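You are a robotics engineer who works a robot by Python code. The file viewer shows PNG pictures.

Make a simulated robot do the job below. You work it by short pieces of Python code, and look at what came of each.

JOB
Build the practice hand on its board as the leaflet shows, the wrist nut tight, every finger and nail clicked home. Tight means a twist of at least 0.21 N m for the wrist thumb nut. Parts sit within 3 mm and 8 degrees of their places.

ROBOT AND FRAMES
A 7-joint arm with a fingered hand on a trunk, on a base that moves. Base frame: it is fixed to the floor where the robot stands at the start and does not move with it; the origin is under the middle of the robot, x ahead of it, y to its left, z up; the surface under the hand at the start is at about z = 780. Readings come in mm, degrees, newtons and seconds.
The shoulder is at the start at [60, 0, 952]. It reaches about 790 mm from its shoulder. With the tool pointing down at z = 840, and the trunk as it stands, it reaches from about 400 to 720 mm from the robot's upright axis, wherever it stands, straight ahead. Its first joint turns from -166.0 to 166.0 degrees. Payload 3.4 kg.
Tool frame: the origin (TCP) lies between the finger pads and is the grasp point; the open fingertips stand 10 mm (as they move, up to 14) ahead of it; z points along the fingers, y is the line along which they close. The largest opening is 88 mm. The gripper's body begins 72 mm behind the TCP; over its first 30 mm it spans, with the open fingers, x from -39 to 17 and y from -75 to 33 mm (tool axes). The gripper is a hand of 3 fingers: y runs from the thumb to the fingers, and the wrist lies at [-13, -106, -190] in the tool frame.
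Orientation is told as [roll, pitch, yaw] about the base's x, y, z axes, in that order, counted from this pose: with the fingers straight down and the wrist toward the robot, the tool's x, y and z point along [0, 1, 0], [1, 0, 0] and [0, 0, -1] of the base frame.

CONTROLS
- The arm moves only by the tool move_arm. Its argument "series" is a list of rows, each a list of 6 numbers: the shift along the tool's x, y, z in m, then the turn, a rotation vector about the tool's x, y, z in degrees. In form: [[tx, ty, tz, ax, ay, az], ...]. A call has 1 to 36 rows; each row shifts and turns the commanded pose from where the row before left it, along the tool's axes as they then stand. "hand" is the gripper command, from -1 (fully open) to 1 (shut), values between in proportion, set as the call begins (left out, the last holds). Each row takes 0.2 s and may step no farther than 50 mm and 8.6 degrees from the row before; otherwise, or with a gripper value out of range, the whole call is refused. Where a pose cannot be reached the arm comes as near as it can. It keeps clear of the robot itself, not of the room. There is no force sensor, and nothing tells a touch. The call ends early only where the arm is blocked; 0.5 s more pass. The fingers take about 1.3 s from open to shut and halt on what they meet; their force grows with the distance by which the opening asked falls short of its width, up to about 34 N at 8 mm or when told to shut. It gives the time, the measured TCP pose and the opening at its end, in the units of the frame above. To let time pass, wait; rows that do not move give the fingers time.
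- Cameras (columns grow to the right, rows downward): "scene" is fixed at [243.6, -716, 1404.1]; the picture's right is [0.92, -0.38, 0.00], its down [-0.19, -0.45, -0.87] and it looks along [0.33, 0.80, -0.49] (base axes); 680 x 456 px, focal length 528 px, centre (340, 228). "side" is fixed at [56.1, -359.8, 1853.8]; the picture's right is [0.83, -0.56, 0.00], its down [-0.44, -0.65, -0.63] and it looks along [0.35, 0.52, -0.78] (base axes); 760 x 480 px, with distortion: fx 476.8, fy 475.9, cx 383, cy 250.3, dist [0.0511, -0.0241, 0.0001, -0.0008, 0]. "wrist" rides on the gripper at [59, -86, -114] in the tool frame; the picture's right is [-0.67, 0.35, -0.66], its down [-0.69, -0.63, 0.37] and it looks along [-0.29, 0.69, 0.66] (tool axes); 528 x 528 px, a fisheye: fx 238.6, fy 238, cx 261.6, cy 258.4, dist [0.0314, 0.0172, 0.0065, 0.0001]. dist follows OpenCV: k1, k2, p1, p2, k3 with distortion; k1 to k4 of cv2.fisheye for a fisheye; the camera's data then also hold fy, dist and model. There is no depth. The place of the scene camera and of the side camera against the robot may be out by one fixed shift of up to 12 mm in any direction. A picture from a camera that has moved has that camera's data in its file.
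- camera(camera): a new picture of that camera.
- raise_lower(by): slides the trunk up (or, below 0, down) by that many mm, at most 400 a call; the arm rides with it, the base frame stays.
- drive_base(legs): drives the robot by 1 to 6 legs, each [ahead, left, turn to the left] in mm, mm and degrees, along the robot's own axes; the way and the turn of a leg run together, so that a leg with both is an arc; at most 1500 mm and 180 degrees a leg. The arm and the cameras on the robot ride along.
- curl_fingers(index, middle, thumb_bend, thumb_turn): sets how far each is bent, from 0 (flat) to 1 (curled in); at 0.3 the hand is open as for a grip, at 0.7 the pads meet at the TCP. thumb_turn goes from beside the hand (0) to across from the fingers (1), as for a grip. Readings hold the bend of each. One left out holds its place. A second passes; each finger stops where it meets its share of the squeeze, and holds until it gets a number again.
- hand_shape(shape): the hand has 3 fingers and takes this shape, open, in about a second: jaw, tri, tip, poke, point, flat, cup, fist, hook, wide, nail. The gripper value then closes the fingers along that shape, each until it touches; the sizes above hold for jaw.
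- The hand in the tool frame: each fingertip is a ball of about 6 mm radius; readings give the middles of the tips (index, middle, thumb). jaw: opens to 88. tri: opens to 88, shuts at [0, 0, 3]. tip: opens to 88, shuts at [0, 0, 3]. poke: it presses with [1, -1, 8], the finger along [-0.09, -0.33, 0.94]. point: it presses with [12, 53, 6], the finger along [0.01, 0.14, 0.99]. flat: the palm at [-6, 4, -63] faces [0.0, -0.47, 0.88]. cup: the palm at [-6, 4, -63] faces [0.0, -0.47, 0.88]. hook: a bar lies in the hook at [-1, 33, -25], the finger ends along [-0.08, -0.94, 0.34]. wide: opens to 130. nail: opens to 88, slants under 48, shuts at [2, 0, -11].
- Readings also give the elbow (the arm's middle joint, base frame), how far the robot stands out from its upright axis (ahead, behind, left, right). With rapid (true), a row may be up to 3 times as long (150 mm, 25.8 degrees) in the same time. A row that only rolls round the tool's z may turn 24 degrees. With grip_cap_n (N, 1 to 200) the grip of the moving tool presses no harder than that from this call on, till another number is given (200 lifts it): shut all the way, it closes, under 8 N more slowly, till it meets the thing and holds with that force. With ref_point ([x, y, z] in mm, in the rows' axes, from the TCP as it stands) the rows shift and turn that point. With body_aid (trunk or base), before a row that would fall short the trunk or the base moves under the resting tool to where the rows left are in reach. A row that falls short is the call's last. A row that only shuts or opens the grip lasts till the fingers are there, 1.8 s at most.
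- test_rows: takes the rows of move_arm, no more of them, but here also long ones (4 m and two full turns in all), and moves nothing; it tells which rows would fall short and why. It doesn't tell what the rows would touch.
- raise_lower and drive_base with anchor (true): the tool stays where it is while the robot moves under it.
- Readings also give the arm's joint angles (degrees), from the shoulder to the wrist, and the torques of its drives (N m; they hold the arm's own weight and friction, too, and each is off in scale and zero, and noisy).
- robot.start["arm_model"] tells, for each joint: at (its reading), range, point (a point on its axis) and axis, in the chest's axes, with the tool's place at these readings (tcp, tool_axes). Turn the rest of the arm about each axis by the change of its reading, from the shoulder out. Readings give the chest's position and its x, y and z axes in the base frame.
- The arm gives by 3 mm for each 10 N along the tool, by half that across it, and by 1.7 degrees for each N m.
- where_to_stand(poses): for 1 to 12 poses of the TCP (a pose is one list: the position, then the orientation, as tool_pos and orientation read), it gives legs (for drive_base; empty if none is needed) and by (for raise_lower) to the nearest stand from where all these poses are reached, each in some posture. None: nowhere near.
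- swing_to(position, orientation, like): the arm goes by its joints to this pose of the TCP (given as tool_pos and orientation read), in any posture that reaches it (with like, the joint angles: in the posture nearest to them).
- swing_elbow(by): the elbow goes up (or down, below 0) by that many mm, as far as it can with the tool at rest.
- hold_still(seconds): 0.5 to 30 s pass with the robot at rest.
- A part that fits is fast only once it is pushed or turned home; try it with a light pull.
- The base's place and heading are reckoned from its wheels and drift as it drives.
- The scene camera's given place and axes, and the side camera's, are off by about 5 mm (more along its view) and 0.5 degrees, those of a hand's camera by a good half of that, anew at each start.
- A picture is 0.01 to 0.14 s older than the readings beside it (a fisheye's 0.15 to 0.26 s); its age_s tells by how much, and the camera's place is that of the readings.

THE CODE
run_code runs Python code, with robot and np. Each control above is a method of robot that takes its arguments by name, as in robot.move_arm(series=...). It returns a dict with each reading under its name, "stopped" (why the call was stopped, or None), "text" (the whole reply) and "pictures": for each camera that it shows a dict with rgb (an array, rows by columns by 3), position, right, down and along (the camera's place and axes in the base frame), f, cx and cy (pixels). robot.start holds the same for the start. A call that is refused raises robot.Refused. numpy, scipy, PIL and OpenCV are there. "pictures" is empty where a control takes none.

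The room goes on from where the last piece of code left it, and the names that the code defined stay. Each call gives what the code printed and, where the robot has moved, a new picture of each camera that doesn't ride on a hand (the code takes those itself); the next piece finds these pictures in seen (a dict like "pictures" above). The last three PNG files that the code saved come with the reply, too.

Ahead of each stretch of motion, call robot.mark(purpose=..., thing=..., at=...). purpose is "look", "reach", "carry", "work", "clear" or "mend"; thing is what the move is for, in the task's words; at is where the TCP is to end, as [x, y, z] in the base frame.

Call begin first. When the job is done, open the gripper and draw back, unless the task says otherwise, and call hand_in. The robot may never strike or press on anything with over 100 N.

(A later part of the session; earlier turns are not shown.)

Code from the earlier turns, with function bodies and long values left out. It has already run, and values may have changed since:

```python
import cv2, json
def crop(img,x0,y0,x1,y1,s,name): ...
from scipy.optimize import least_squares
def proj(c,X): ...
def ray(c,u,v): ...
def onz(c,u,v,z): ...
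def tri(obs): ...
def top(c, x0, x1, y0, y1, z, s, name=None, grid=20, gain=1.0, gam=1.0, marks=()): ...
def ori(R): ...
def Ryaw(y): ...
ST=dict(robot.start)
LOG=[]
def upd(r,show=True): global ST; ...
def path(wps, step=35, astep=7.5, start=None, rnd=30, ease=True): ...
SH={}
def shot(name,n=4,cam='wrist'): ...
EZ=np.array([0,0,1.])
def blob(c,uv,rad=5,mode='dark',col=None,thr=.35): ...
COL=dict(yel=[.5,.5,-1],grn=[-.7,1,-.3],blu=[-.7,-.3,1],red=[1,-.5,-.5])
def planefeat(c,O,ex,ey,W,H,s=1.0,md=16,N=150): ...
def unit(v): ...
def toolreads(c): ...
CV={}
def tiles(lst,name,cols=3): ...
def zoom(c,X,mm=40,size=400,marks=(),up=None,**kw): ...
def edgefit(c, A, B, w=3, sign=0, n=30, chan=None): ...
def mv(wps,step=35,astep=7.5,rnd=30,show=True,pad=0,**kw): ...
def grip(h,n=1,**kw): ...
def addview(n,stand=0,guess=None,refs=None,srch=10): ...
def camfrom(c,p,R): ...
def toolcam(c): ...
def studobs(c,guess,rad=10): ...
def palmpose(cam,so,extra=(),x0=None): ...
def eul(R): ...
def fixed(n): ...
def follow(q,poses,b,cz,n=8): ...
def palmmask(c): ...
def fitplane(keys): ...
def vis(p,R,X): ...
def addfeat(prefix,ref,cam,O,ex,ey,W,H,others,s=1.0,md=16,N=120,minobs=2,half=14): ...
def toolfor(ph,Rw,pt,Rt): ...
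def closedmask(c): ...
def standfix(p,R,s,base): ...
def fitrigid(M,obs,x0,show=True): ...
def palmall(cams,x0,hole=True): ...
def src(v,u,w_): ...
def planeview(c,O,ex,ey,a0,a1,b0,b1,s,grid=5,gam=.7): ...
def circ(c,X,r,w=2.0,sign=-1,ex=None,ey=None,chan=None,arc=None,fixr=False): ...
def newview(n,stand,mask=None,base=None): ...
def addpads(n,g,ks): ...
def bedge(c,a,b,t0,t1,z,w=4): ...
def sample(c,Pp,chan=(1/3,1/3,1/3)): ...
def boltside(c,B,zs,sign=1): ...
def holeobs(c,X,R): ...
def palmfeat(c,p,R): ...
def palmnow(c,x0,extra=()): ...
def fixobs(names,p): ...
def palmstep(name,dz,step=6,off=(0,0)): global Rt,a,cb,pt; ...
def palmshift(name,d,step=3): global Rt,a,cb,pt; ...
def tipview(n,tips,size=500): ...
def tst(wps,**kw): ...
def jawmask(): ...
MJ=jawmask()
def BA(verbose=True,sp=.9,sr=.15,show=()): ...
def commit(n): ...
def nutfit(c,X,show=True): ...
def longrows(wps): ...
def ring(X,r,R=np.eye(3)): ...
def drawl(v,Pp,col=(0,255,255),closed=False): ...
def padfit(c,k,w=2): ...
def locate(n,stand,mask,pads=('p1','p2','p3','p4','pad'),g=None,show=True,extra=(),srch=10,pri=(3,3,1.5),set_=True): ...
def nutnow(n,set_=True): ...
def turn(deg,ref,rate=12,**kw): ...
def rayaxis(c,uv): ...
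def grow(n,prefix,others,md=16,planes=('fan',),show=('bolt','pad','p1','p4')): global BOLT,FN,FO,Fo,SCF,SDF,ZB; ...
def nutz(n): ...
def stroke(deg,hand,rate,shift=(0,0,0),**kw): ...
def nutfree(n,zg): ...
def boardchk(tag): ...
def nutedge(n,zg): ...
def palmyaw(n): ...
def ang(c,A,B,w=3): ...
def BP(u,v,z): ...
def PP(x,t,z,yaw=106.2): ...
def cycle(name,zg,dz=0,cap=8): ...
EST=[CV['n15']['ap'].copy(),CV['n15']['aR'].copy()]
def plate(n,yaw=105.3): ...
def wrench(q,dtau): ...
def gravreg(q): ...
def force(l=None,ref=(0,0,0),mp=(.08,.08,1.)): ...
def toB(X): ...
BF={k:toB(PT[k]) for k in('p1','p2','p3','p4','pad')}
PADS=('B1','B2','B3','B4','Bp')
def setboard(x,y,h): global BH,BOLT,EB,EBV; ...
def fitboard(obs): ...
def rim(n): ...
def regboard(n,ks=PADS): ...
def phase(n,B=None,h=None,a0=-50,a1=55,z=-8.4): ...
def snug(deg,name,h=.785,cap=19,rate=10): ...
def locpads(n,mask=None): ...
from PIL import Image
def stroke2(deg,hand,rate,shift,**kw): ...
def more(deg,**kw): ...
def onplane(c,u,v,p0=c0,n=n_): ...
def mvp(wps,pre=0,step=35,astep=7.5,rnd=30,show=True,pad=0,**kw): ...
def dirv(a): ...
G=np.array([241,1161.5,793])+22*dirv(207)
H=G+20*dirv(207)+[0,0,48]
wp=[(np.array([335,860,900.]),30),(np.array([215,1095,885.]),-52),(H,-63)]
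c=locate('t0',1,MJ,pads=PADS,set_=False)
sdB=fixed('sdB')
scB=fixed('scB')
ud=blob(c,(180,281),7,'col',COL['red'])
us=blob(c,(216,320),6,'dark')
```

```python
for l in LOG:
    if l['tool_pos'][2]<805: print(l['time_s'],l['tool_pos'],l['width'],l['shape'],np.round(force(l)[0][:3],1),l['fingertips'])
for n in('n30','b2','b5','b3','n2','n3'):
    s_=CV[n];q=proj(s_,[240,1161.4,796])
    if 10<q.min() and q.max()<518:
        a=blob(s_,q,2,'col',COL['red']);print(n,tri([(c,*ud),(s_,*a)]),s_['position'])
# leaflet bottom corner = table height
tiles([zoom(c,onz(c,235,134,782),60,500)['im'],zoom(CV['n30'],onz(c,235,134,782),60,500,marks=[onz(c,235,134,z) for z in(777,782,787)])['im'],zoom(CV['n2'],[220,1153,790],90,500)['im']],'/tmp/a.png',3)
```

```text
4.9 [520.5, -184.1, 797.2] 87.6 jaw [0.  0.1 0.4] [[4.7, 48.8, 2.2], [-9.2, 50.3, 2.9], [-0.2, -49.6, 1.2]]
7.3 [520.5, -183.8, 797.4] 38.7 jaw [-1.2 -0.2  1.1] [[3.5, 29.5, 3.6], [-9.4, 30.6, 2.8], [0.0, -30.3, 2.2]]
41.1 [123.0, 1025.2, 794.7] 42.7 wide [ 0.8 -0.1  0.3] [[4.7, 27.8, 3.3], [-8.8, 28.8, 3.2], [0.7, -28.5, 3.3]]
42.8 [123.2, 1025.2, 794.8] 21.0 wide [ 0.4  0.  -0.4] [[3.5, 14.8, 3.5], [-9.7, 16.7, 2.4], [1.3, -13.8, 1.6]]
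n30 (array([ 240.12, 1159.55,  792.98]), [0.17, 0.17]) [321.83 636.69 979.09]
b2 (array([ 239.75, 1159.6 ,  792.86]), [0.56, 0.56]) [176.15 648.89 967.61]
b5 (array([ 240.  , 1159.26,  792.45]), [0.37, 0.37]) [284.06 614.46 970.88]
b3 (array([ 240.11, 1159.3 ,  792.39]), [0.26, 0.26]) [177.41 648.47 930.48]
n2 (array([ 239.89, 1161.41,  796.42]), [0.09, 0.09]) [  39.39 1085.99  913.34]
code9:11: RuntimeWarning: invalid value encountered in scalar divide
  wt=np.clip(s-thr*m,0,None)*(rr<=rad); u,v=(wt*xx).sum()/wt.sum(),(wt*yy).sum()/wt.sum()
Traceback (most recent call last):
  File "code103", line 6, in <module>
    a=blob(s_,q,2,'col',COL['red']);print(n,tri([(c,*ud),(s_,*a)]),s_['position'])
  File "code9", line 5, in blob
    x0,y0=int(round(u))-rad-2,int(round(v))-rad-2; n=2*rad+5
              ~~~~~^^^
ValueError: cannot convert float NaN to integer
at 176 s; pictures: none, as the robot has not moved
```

```python
Xc=onz(c,235,134,782)
ims=[]
for s_ in(c,CV['n30'],CV['n2'],CV['n1'],CV['b2'],sdB):
    ims.append(zoom(s_,Xc,60,450,marks=[onz(c,235,134,z) for z in(777,782,787)])['im'])
tiles(ims,'/tmp/a.png',3)
ims=[]
for s_ in(CV['n0'],CV['n1'],CV['n2'],CV['n30'],CV['b2'],sdB):
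    ims.append(zoom(s_,[220,1153,790],90,450,marks=[onz(c,*ud,z) for z in(792.5,796)])['im'])
tiles(ims,'/tmp/b.png',3)
for n in('n0','n1','n2'):print(n,CV[n].get('ap'),SH[n]['tp'],len(CV[n].get('obs',[])))
```

```text
n0 [ 128.69 1014.31  844.59] [ 125.8 1010.4  844.8] 0
n1 [ 125.65 1028.62  793.94] [ 123.  1025.2  794.7] 79
n2 [ 126.54 1028.53  794.37] [ 123.2 1025.2  794.8] 78
at 176 s; pictures: a.png, b.png
```

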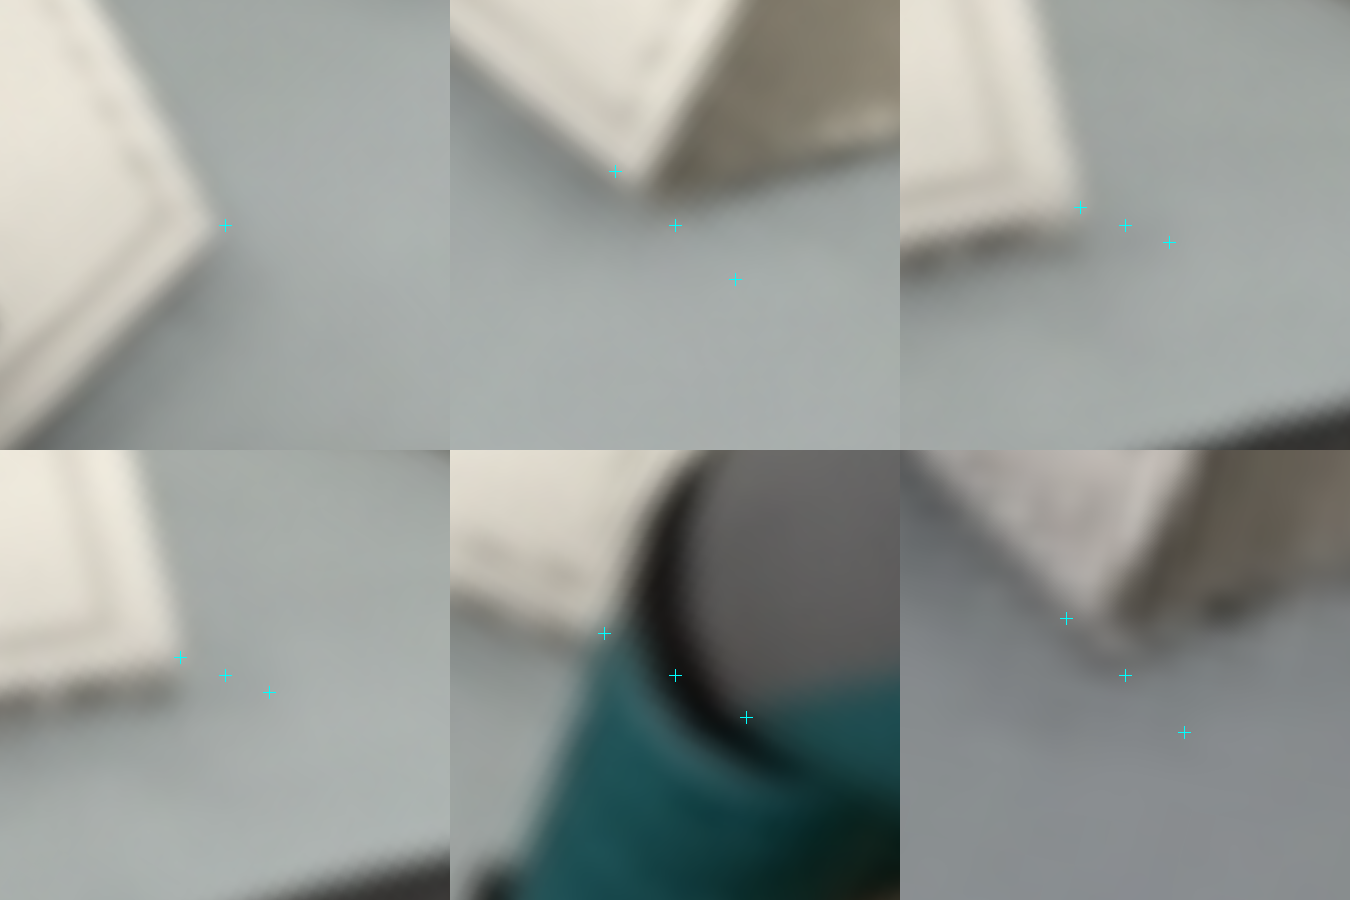

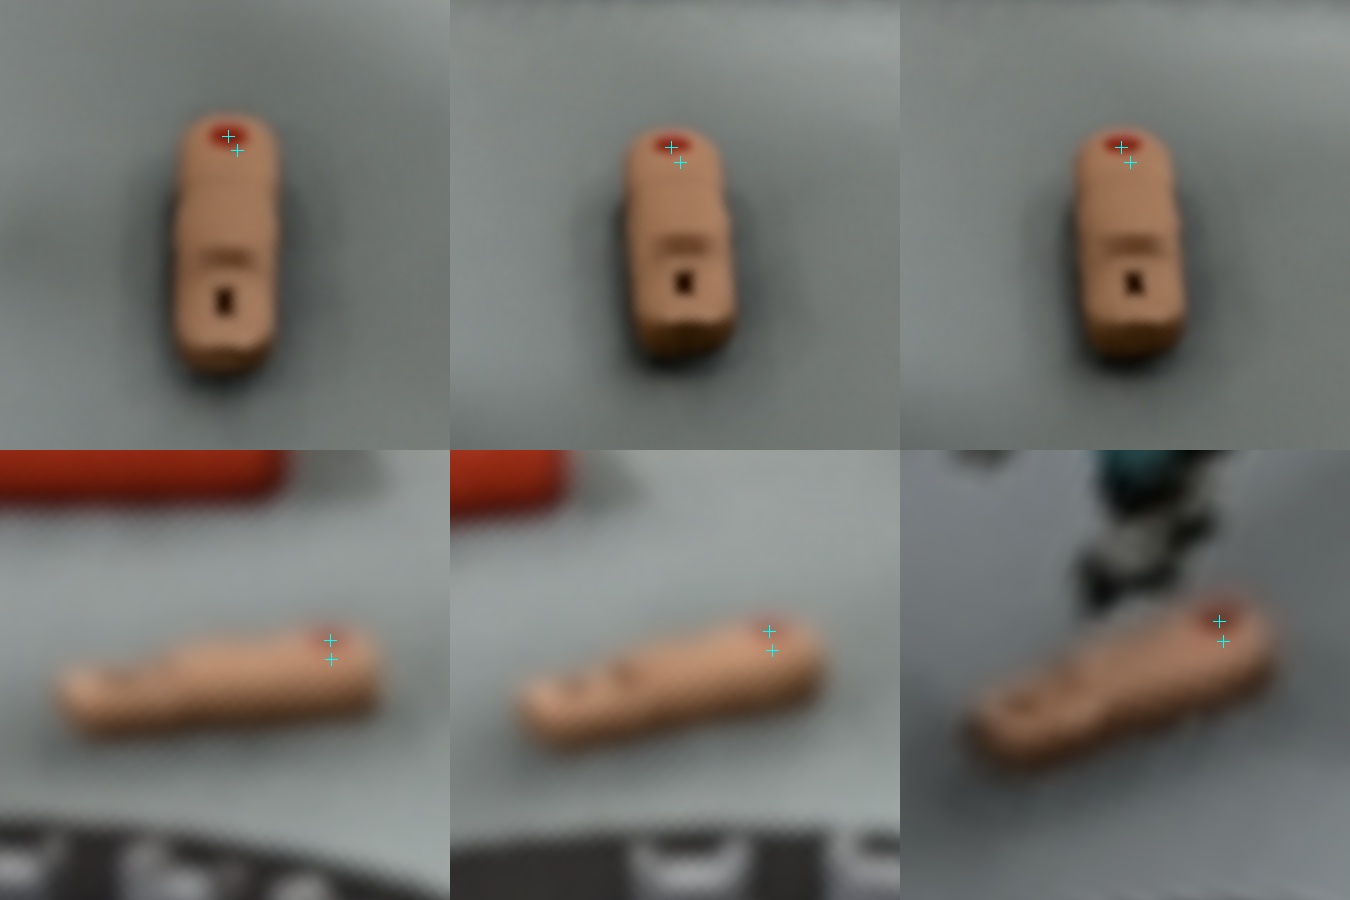

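```python
COL['redd']=[1,-2,1]
od=[(c,*blob(c,ud,7,'col',COL['redd']))];os_=[(c,*us)]
for n in('n0','n1','n2'):
    s_=CV[n];od.append((s_,*blob(s_,proj(s_,[240,1161.4,796]),4,'col',COL['redd'])));os_.append((s_,*blob(s_,proj(s_,[199.5,1145.5,793]),4,'dark')))
D0,e=tri(od);print(D0,e);S0,e=tri(os_);print(S0,e);d=S0-D0;print(np.hypot(*d[:2]),np.degrees(np.arctan2(d[1],d[0]))%360,d[2])
a=np.degrees(np.arctan2(d[1],d[0]))%360
ex=dirv(a);ey=dirv(a+90)
Image.fromarray(np.hstack([planeview(CV[n],D0+t*ex,ey,EZ,-20,20,-22,8,14,grid=2) for n,t in(('n2',0),('n2',22),('n2',55))])).save('/tmp/a.png')
Image.fromarray(np.vstack([planeview(c,np.r_[D0[:2],z],ex,ey,-15,65,-16,16,14,grid=2) for z in(796,789)])).save('/tmp/b.png')
```

```text
[ 239.94 1161.26  796.42] [0.28, 0.34, 0.34, 0.23]
[ 199.47 1143.87  791.47] [0.33, 0.42, 0.35, 0.3]
44.0449204627011 203.25846851661322 -4.9568128298102465
at 176 s; pictures: a.png, b.png
```

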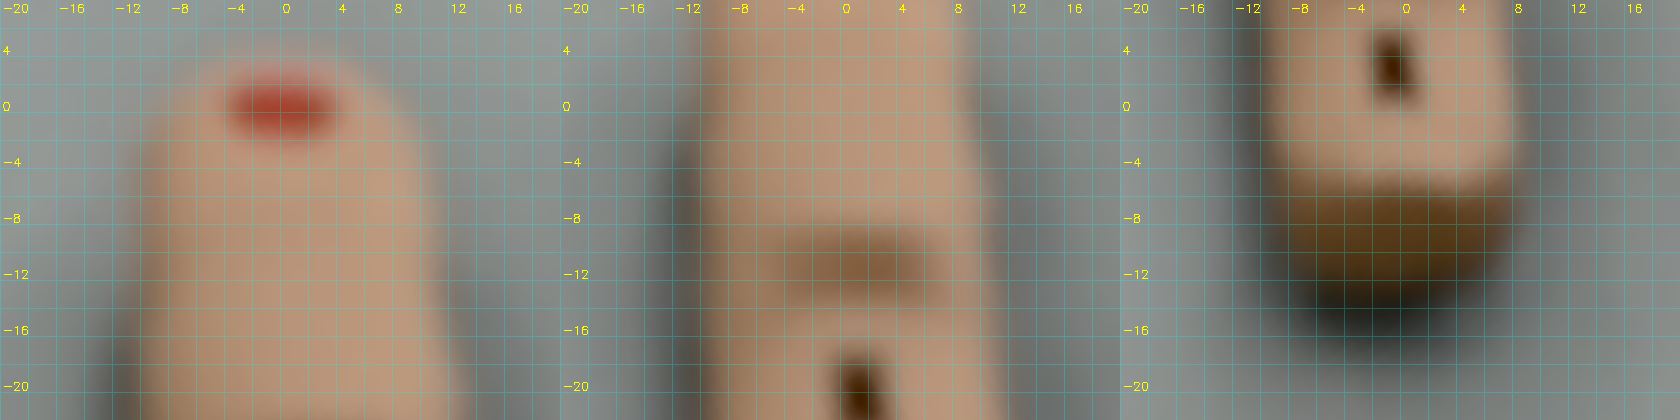

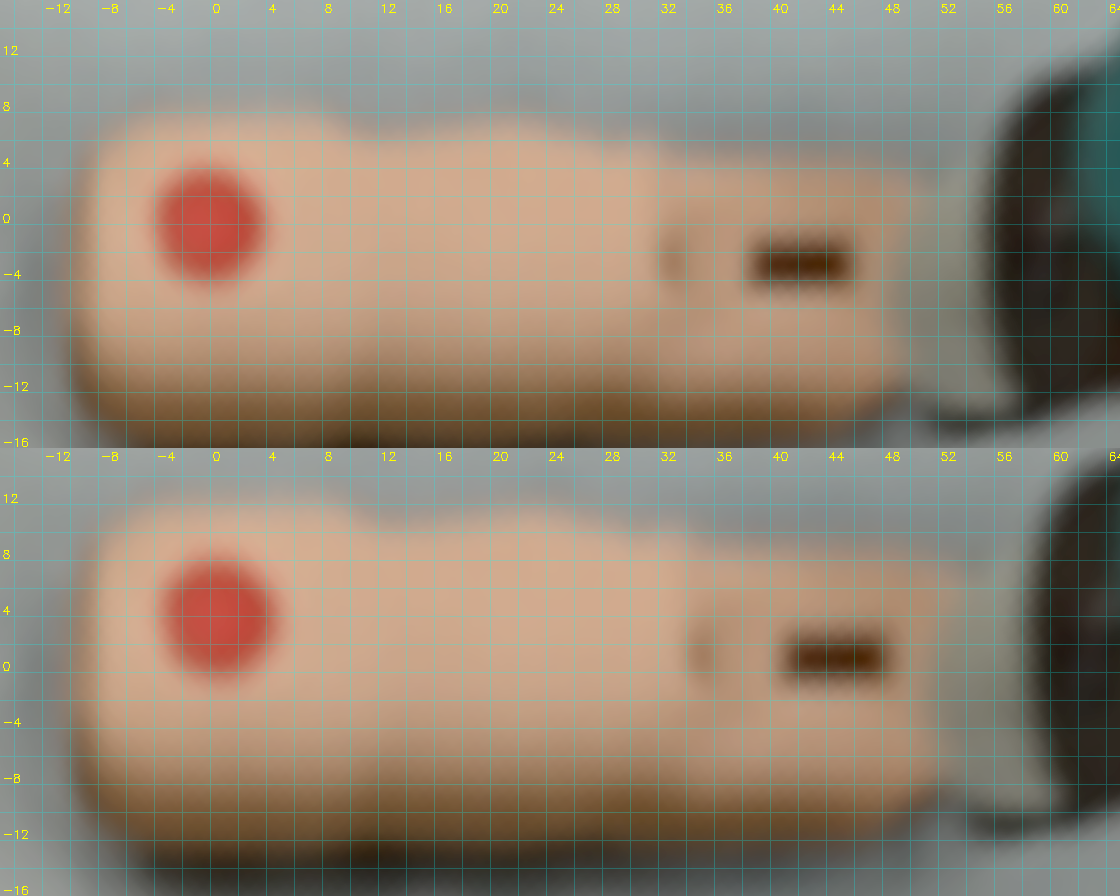

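```python
red=BP(*BF['red']);pad=BP(*BF['pad']);d=pad-red;aT=np.degrees(np.arctan2(d[1],d[0]))%360;print(red,pad,aT,np.hypot(*d[:2]))
ex=dirv(aT);ey=dirv(aT+90)
Image.fromarray(np.hstack([np.vstack([planeview(CV[n],np.r_[red[:2],z],ex,ey,-30,65,-45,25,8,grid=5) for z in(803.5,812)]) for n in('n30','n29')])).save('/tmp/a.png')
for n in('n30','n29','n28','n26','n21'):print(n,CV[n]['position'])
```

```text
[351.7  651.46 811.03] [324.46 616.21 804.49] 232.29964055418418 44.5497174893066
n30 [321.83 636.69 979.09]
n29 [386.2  610.38 952.3 ]
n28 [386.35 610.44 952.49]
n26 [385.87 609.26 952.11]
n21 [296.97 795.43 955.14]
at 176 s; pictures: a.png
```

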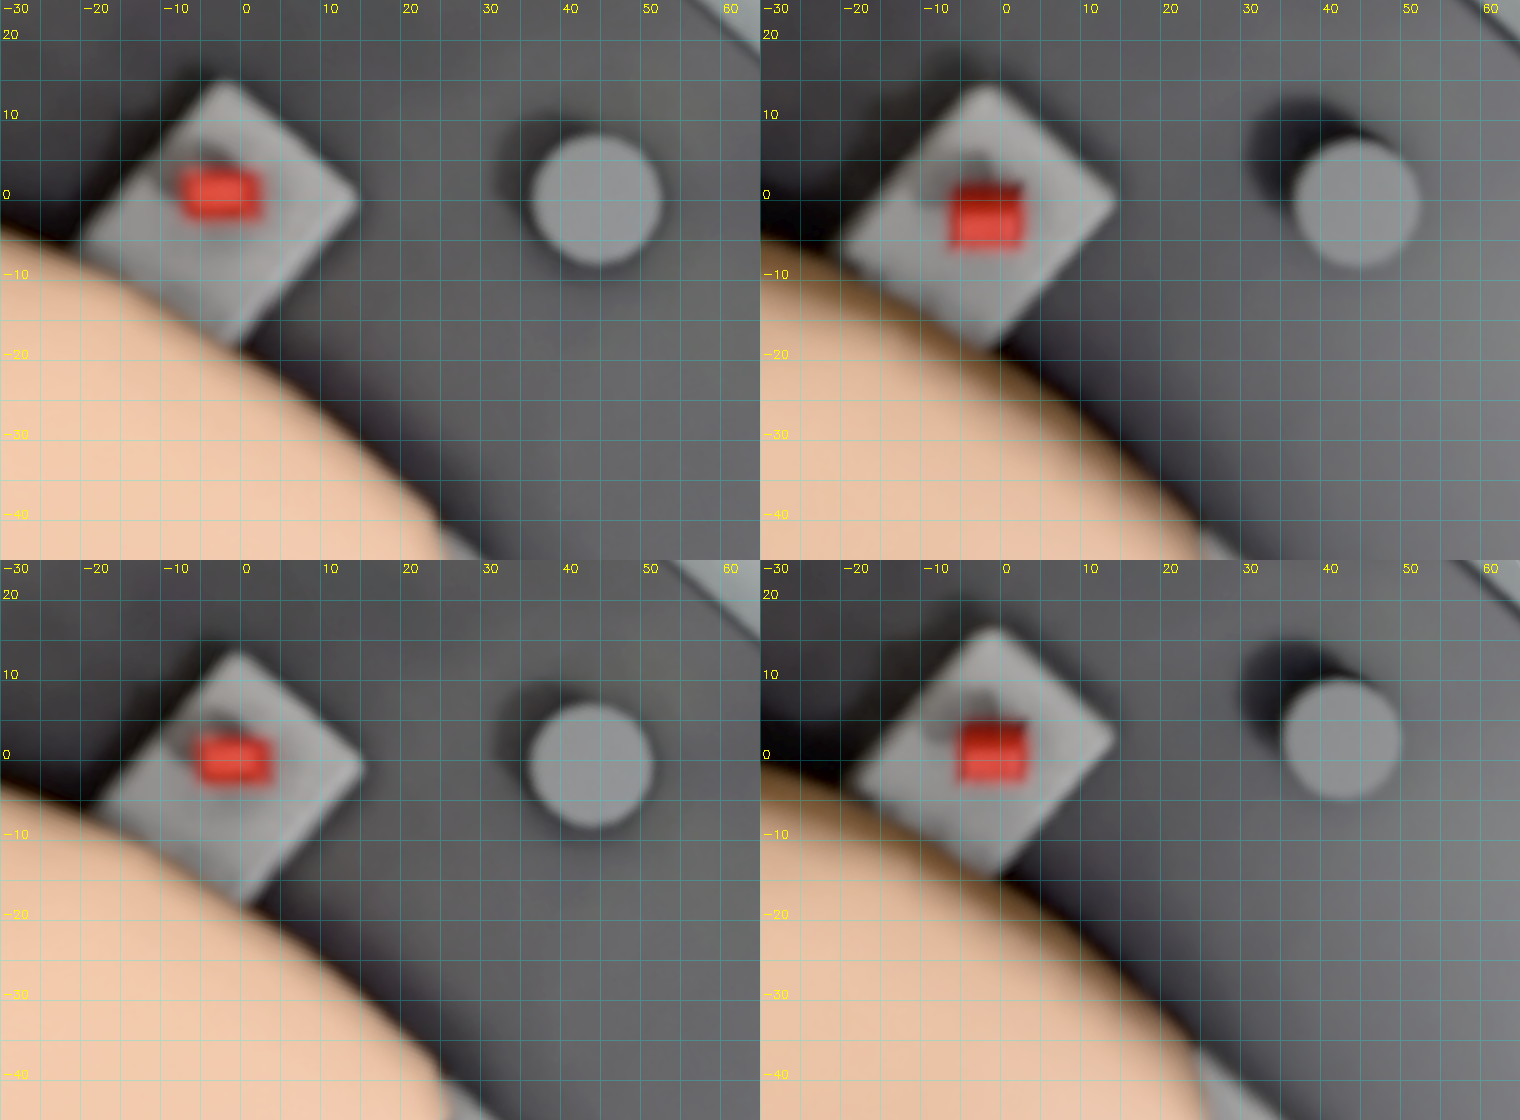

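```python
EST[0]=c['ap'].copy();EST[1]=c['aR'].copy()
aF=203.2
G=np.r_[D0[:2],793.2]+18*dirv(aF)
robot.mark(purpose='reach',thing='thumb (red dot)',at=[float(v) for v in G])
mv([(G+[0,0,20],aF-270),(G,aF-270)],step=18,rnd=10,hand=.45)
print(force()[0])
shot('t1',8);c1=locate('t1',1,MJ,pads=(),set_=False)
u1=blob(c1,proj(c1,D0),8,'col',COL['redd']);print(tri([(c,*od[0][1:]),(c1,*u1)]),tri(od+[(c1,*u1)]))
Image.fromarray(c1['rgb']).resize((1056,1056),Image.BICUBIC).save('/tmp/a.png')
print(c1['aR'].T@(D0-c1['ap']),c1['aR'].T@(S0-c1['ap']),ST['fingertips'])
```

```text
t 177.3 pos [220.5, 1149.5, 795.0] ori [0.0, 0.2, -66.8] w 36.4 stop None 
  q [-36.4, 64.6, 37.4, 49.2, -55.6, 105.1, 144.7] base [-121.8, 731.5, 12.9] trunk [-425.0, 165.0]
[ 0.1   0.29 -0.11  0.04  0.02 -0.08]
t1 n 28 [] med 0.33 d [-1.05  1.5  -0.27  0.01 -0.01  0.06] sd [0.68 0.57 0.49] 
  at [ 222.89 1154.36  794.18] [  0.03   0.27 -66.8 ] vs est [-0.5   0.19  0.98]
(array([ 239.55, 1161.8 ,  796.47]), [0.31, 0.31]) (array([ 239.76, 1161.34,  796.39]), [0.19, 0.23, 0.5, 0.38, 0.68])
[18.38  0.36 -2.24] [-25.66   0.43   2.7 ] [[4.5, 23.6, 3.3], [-8.7, 24.2, 2.3], [-0.2, -25.5, 2.4]]
at 177 s; pictures: scene, side, a.png
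```

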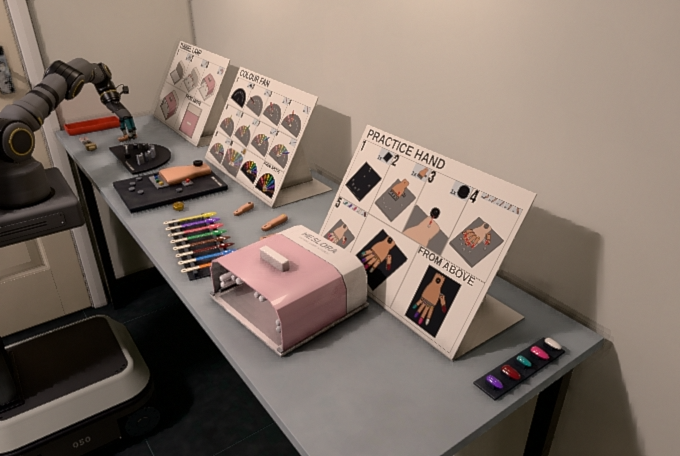

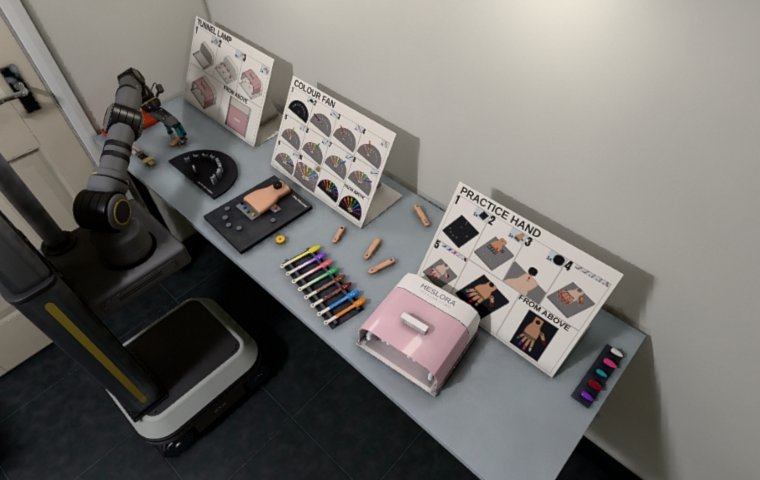

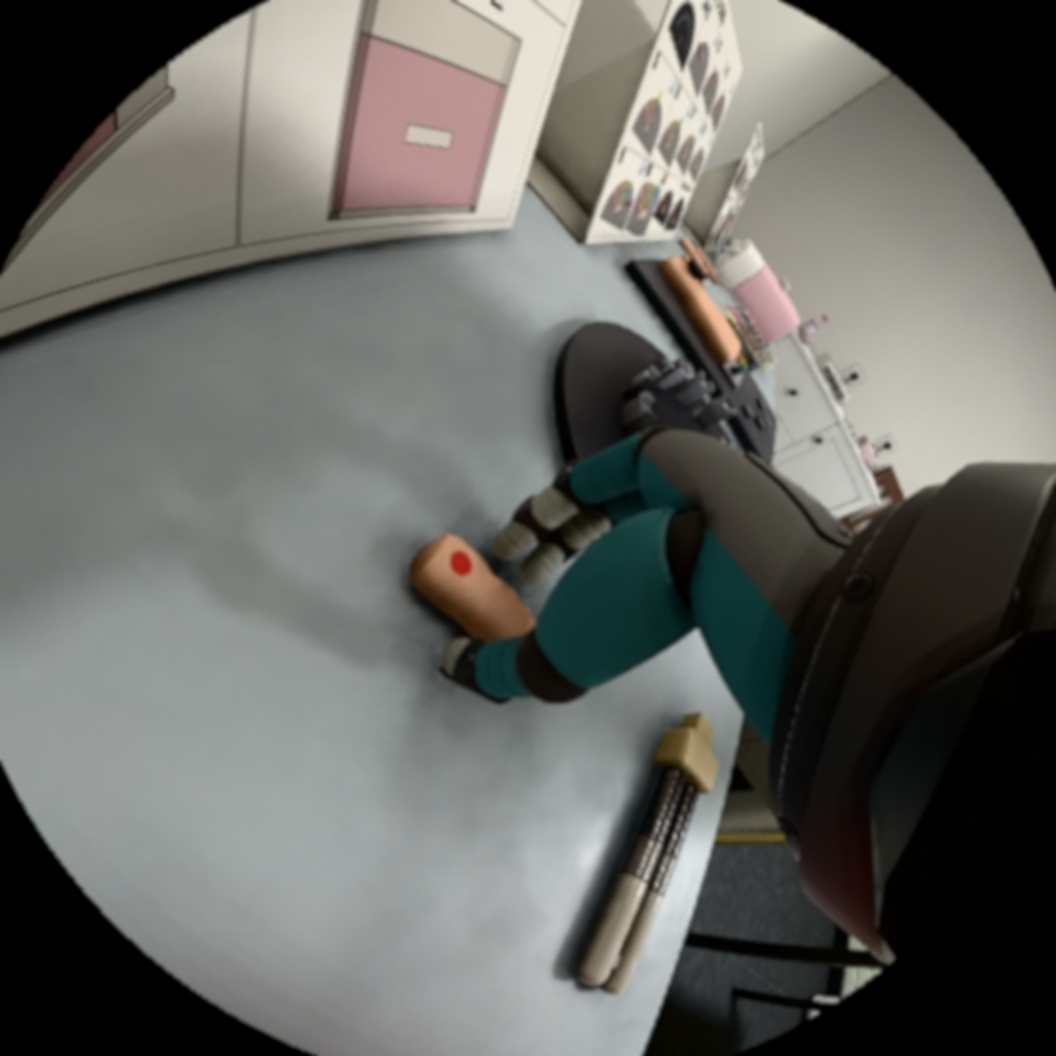

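```python
r=mvp([(EST[0]+[0,0,-1.5],EST[1])],pad=4,hand=.86,grip_cap_n=11)
print(force()[0],r['fingertips'])
shot('t2',8);c2=locate('t2',1,MJ,pads=(),set_=False)
u2=blob(c2,u1,8,'col',COL['redd']);D2=onz(c2,*u2,796.4);print(D2,c2['aR'].T@(D2-c2['ap']))
ex=dirv(aF);ey=dirv(aF+90)
Image.fromarray(np.vstack([planeview(cc,np.r_[D0[:2],796.4],ex,ey,-20,50,-22,16,12,grid=2) for cc in(c1,c2)])).save('/tmp/b.png')
crop(c2['rgb'],180,220,340,380,6,'/tmp/a.png')
```

```text
t 178.4 pos [220.6, 1149.1, 793.0] ori [0.0, 0.2, -66.8] w 20.4 stop None 
  q [-36.5, 64.8, 37.3, 49.0, -55.6, 104.9, 144.7] base [-121.8, 731.5, 12.9] trunk [-425.0, 165.0]
[ 0.03  0.07  0.16  0.01  0.   -0.03] [[4.6, 14.9, 3.4], [-8.8, 13.7, 3.4], [-0.2, -13.5, 1.4]]
t2 n 23 [] med 0.37 d [-0.48  1.7  -0.73  0.08 -0.08  0.07] sd [0.78 0.65 0.53] 
  at [ 222.91 1154.73  791.85] [  0.1    0.3  -66.79] vs est [-0.48  0.57  0.15]
[ 240.01 1160.63  796.4 ] [18.04  1.29 -4.53]
at 178 s; pictures: scene, side, b.png, a.png
```

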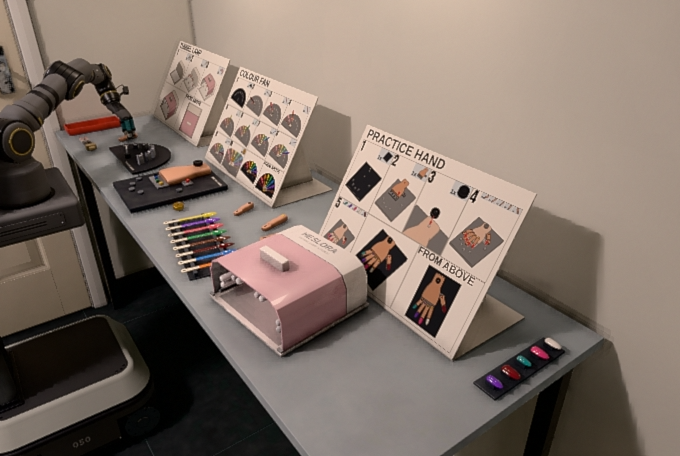

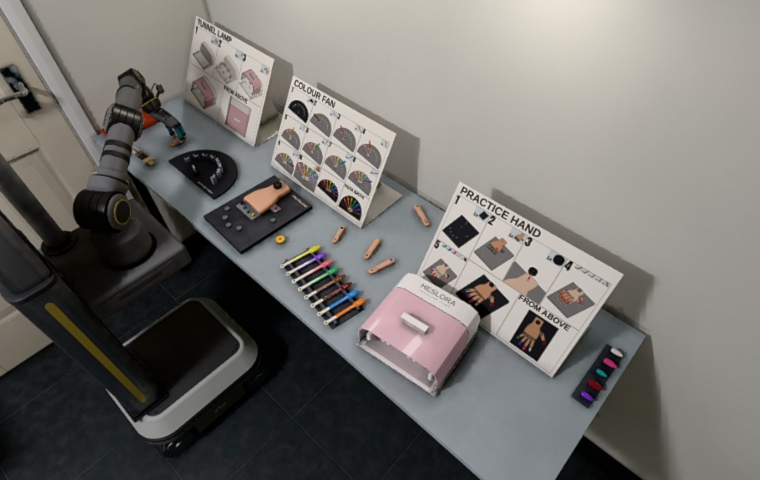

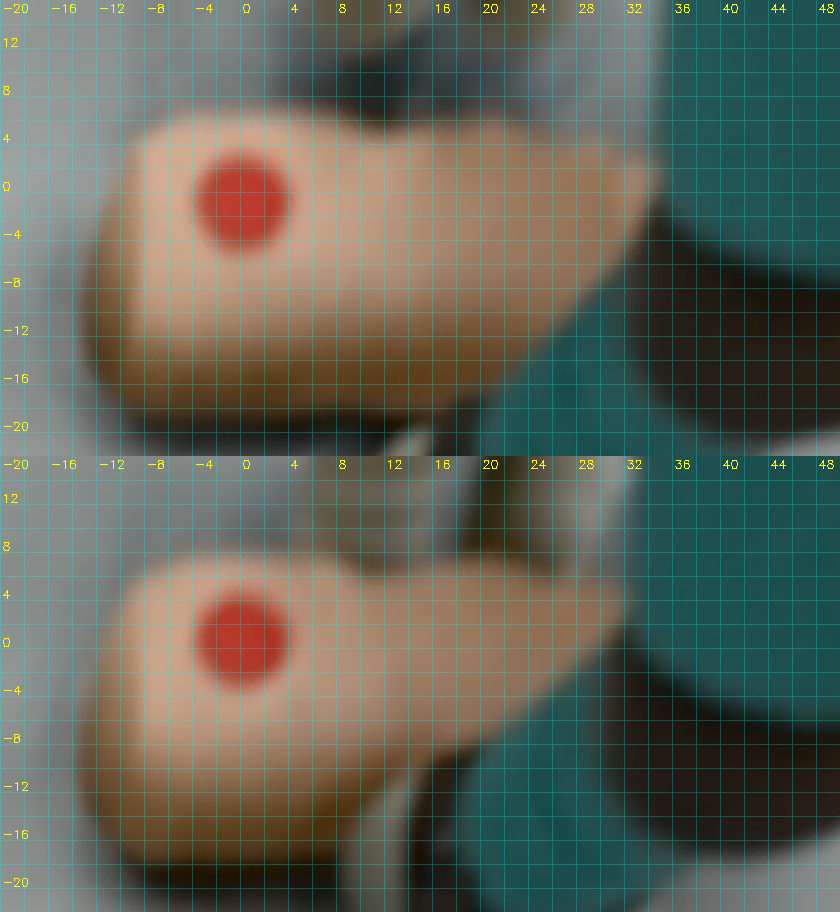

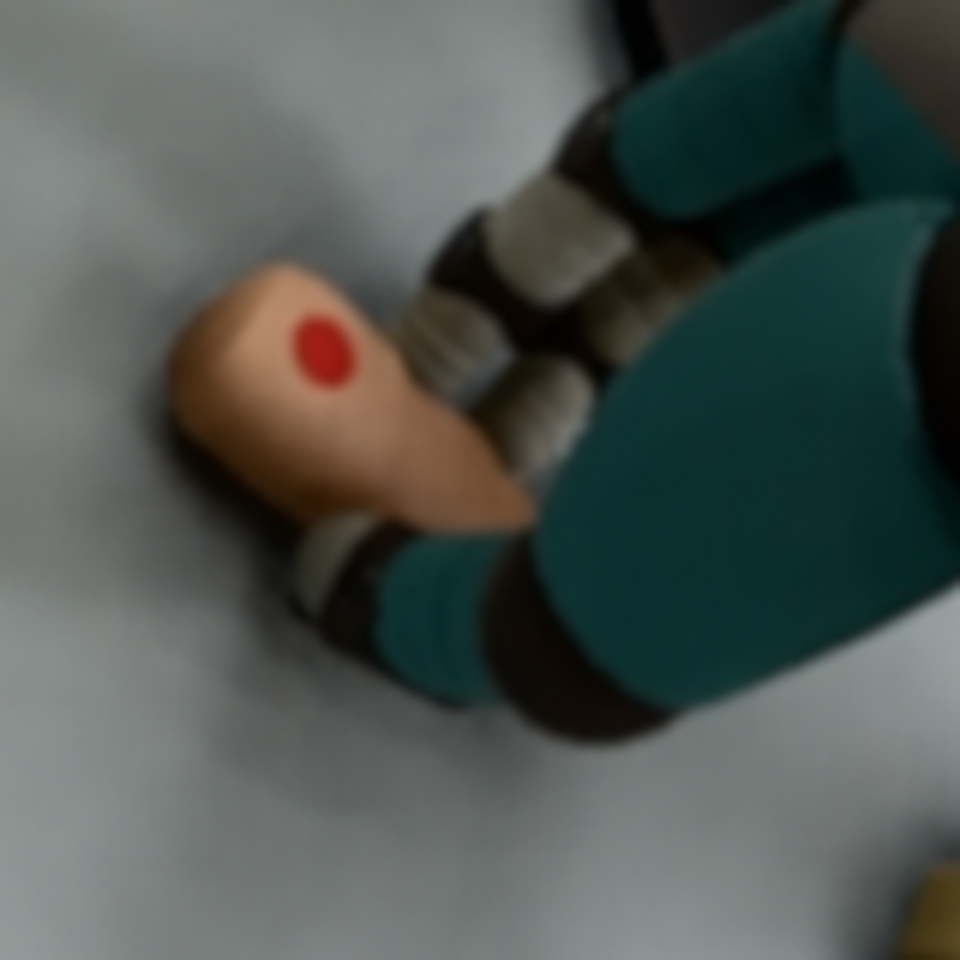

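```python
def tool_cam(c): return camfrom(c,np.zeros(3),np.eye(3))
Dt=c2['aR'].T@(D2-c2['ap'])
EST[0]=c2['ap'].copy();EST[1]=c2['aR'].copy()
Rg=Ryaw(aT-270);stud=red-0.9*dirv(aT)
Hh=np.r_[(stud-Rg@Dt)[:2],848]
wp=[(EST[0]+[0,0,40],EST[1]),(np.array([265,1040,880.]),-60),(np.array([332,700,880.]),-40),(Hh+[0,0,18],Rg),(Hh,Rg)]
tst(wp,step=36,rnd=20)
robot.mark(purpose='carry',thing='thumb (red dot)',at=[float(v) for v in Hh])
r=mv(wp,step=36,rnd=20);print(r['fingertips'],force()[0])
shot('t3',8)
Image.fromarray(SH['t3']['rgb']).resize((1056,1056),Image.BICUBIC).save('/tmp/a.png')
u3=blob(SH['t3'],u2,8,'col',COL['redd']);print(u2,u3)
```

```text
18 every row is in reach
fingertips at the last pose, as now bent (base frame): [[351.0, 627.0, 844.0], [343.0, 616.0, 844.0], [325.0, 641.0, 845.0]]
t 182.7 pos [336.7, 632.4, 847.5] ori [-0.1, 0.2, -37.8] w 19.3 stop None 
  q [34.9, 4.0, 12.0, 125.8, -46.8, 23.9, 66.7] base [-121.8, 731.5, 12.9] trunk [-425.0, 165.0]
[[4.1, 14.2, 3.5], [-9.6, 13.1, 3.2], [-1.2, -14.2, 2.5]] [ 1.01 -0.56 -1.6  -0.01  0.01 -0.04]
(np.float64(233.49821155444215), np.float64(278.15363771030786)) (np.float64(233.12386226339112), np.float64(279.038219895288))
at 183 s; pictures: scene, side, a.png
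```

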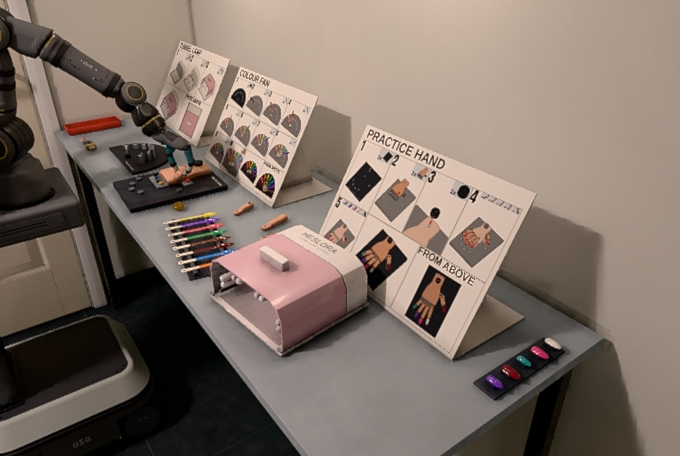

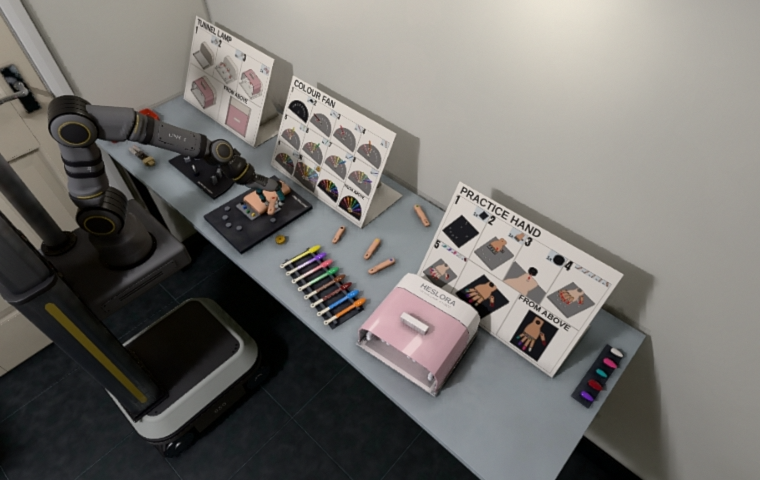

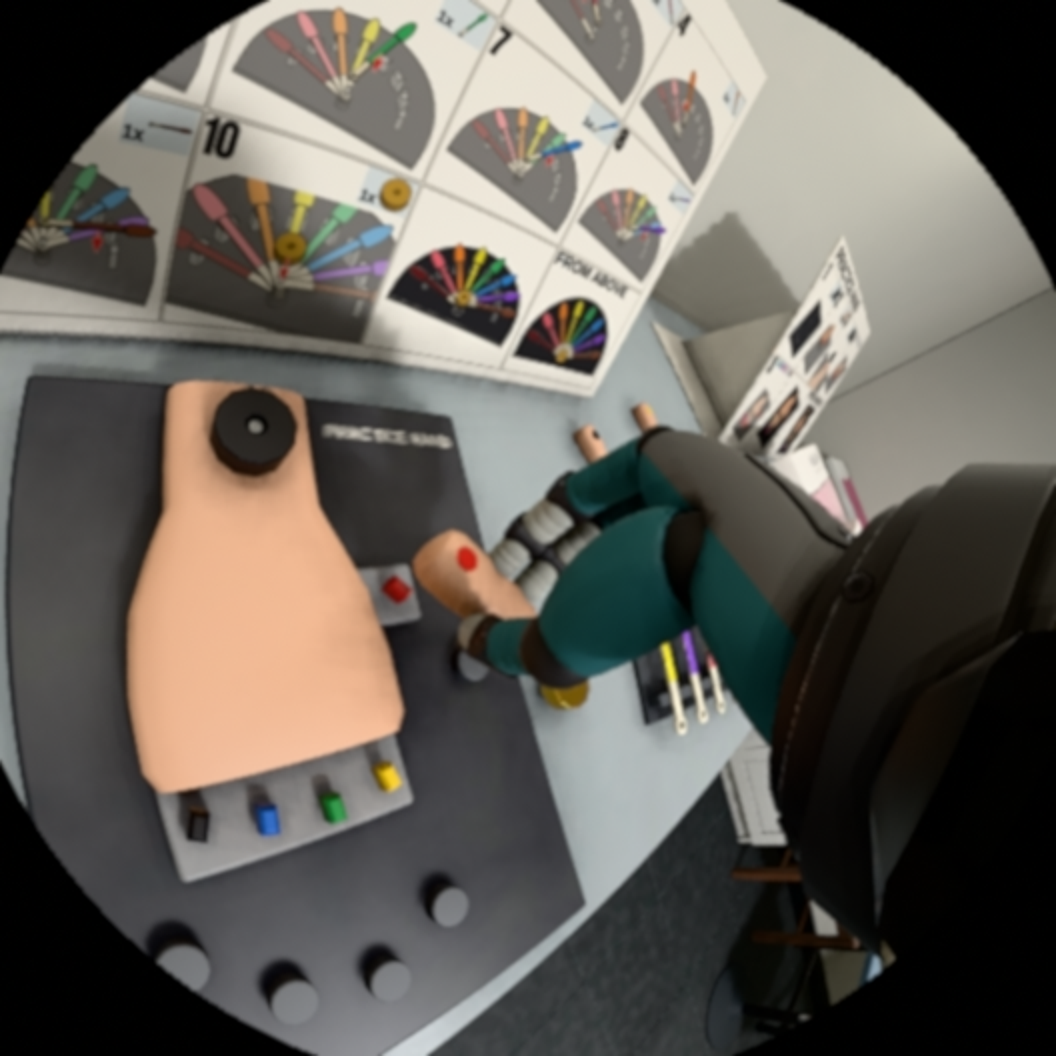

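```python
MF=MJ.copy();yy,xx=np.mgrid[:528,:528];MF[np.hypot(xx-238,yy-292)<40]=False
c3=locate('t3',1,MF,pads=PADS,set_=False)
from scipy.special import ndtr
def cover(poly,X,Y,sg):
    a=np.sum(poly[:,0]*np.roll(poly[:,1],-1)-poly[:,1]*np.roll(poly[:,0],-1));s=np.sign(a);o=1
    for p,q in zip(poly,np.roll(poly,-1,0)):
        e=(q-p)/np.linalg.norm(q-p);o=o*ndtr(s*(e[0]*(Y-p[1])-e[1]*(X-p[0]))/sg)
    return o
def boxfaces(cc,P,a,L,W,zt,zb):
    ex,ey=dirv(a),dirv(a+90);q=[P[0]*np.array([1,0,0.])+P[1]*np.array([0,1,0.])+i*L/2*ex+j*W/2*ey for i,j in((1,1),(-1,1),(-1,-1),(1,-1))]
    F=[np.array([p+[0,0,zt] for p in q])]
    for i,n in enumerate((ey,-ex,-ey,ex)):
        if (cc['position']-q[i]-[0,0,zt])@n>0: F.append(np.array([q[i]+[0,0,zt],q[(i+1)%4]+[0,0,zt],q[(i+1)%4]+[0,0,zb],q[i]+[0,0,zb]]))
    return [proj(cc,f) for f in F]
def patch(cc,X,r):
    u,v=np.round(proj(cc,X)).astype(int);Y,Xx=np.mgrid[v-r:v+r+1,u-r:u+r+1];m=np.hypot(Xx-u,Y-v)<=r
    return Xx[m],Y[m],cc['rgb'][Y[m],Xx[m]].astype(float)
def raster(polys,X,Y,sg,k=6):
    x0,y0=X.min()-4,Y.min()-4;w,h=X.max()-x0+5,Y.max()-y0+5;out=[]
    gy,gx=np.mgrid[:h*3,:w*3];gx=x0+(gx-1)/3;gy=y0+(gy-1)/3
    for p in polys:
        im=cv2.GaussianBlur(cover(p,gx,gy,.17),(0,0),sg*3)[1::3,1::3];out.append(im[Y-y0,X-x0])
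    return out
def studfit(key,P0,a0,views,fix=None,show=True,dark=False,zb=803.5):
    pts=[(CV[n],)+patch(CV[n],np.r_[P0[:2],807.5],int(8.5*238/np.linalg.norm(CV[n]['position']-P0))) for n in views]
    x0=np.array([P0[0],P0[1],a0,9,5,811.5,.9])
    if fix is not None:
        for i,v in fix.items():x0[i]=v
    free=[i for i in range(7) if not fix or i not in fix]
    def f(z,ret=False):
        x=x0.copy();x[free]+=z;o=[]
        for cc,X,Y,I in pts:
            if dark: C=I.mean(1)[:,None]
            else:
                g=np.median(I,0);g=g/np.linalg.norm(g);C=I-np.outer(I@g,g)
            A=np.stack(raster(boxfaces(cc,x[:2],x[2],x[3],x[4],x[5],zb),X,Y,x[6])+[np.ones(len(X))],1)
            o.append((C-A@np.linalg.lstsq(A,C,rcond=None)[0]).ravel())
        return x if ret else np.concatenate(o)
    s=least_squares(f,np.zeros(len(free)),loss='soft_l1',f_scale=3,diff_step=None,x_scale=1,jac='3-point',max_nfev=25)
    x=f(s.x,True)
    if show:print(key,views,x.round(2),'rms %.2f'%np.std(s.fun))
    return x
for vs in(['t3'],['n30'],['n29']): studfit('red',stud,aT,vs,fix={5:811.5})
xr=studfit('red',stud,aT,['t3','n30','n29'])
print(stud)
```

```text
t3 n 47 ['B1', 'B4'] med 0.26 d [-0.83  0.82 -0.46 -0.09 -0.12  0.09] sd [0.18 0.12 0.2 ] 
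  at [339.31 636.52 847.99] [ -0.16   0.04 -37.86] vs est [-0.88 -2.18 -0.01]
red ['t3'] [352.07 651.98 230.78   8.61   3.99 811.5    1.54] rms 2.22
red ['n30'] [352.69 651.92 231.95   9.86   5.49 811.5    1.75] rms 3.83
red ['n29'] [352.48 652.07 231.91   9.01   6.57 811.5    1.51] rms 3.68
red ['t3', 'n30', 'n29'] [352.09 652.36 229.34   9.71   6.83 809.81   1.74] rms 3.93
[352.25 652.17 811.03]
at 183 s; pictures: none, as the robot has not moved
```

```python
EXt,EYt=np.array([1.,0,0]),np.array([0,1.,0])
ims=[]
for n,z in(('t1',-2.24),('t2',-4.5),('t3',-4.5)):
    ct=tool_cam(SH[n]);uu=blob(ct,(232,279),8,'col',COL['redd']);o,d=ray(ct,*uu);P=o+d*(z-o[2])/d[2];print(n,uu,P)
    ims.append(planeview(ct,P,-EXt,EYt,-18,36,-22,12,14,grid=2))
tiles(ims,'/tmp/a.png',2)
def edges_at(ct,P,a,b0,b1,axis=0):
    bs=np.arange(b0,b1,.05);I=0
    for da in np.arange(-2,2.1,.5):
        X=P+(-(a+da)*EXt+bs[:,None]*EYt if axis==0 else (a+da)*EYt-bs[:,None]*EXt);I=I+sample(ct,X[None],(1,0,-1))[0]
    g=np.abs(np.gradient(cv2.GaussianBlur(I[None],(0,0),4)[0]));g=np.clip(g-.6*g.max(),0,None);return round(float((g*bs).sum()/g.sum()),2)
for n,z in(('t1',-2.24),('t2',-4.5),('t3',-4.5)):
    ct=tool_cam(SH[n]);uu=blob(ct,(232,279),8,'col',COL['redd']);o,d=ray(ct,*uu);P=o+d*(z-o[2])/d[2]
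    print(n,'far',[edges_at(ct,P,a,3,11) for a in(-3,2,7,12,17,21)],'near',[edges_at(ct,P,a,-22,-15) for a in(-3,1,4)],'end',[edges_at(ct,P,a,-17,-10,1) for a in(-12,-8,-4)])
```

```text
t1 (np.float64(230.0887955054127), np.float64(281.2251404558535)) [18.1  -0.58 -2.24]
t2 (np.float64(233.49821155444215), np.float64(278.15363771030786)) [18.03  1.32 -4.5 ]
t3 (np.float64(233.12386226339112), np.float64(279.038219895288)) [17.93  0.6  -4.5 ]
t1 far [7.22, 7.29, 7.27, 6.3, 6.67, 6.82] near [-17.63, -17.64, -17.54] end [-12.9, -13.05, -12.46]
t2 far [6.84, 6.61, 6.79, 5.6, 6.31, 6.75] near [-18.23, -18.25, -17.93] end [-13.35, -13.25, -12.52]
t3 far [6.66, 6.05, 6.34, 4.89, 5.61, 5.94] near [-18.21, -18.18, -17.9] end [-13.93, -13.75, -12.86]
at 183 s; pictures: a.png
```

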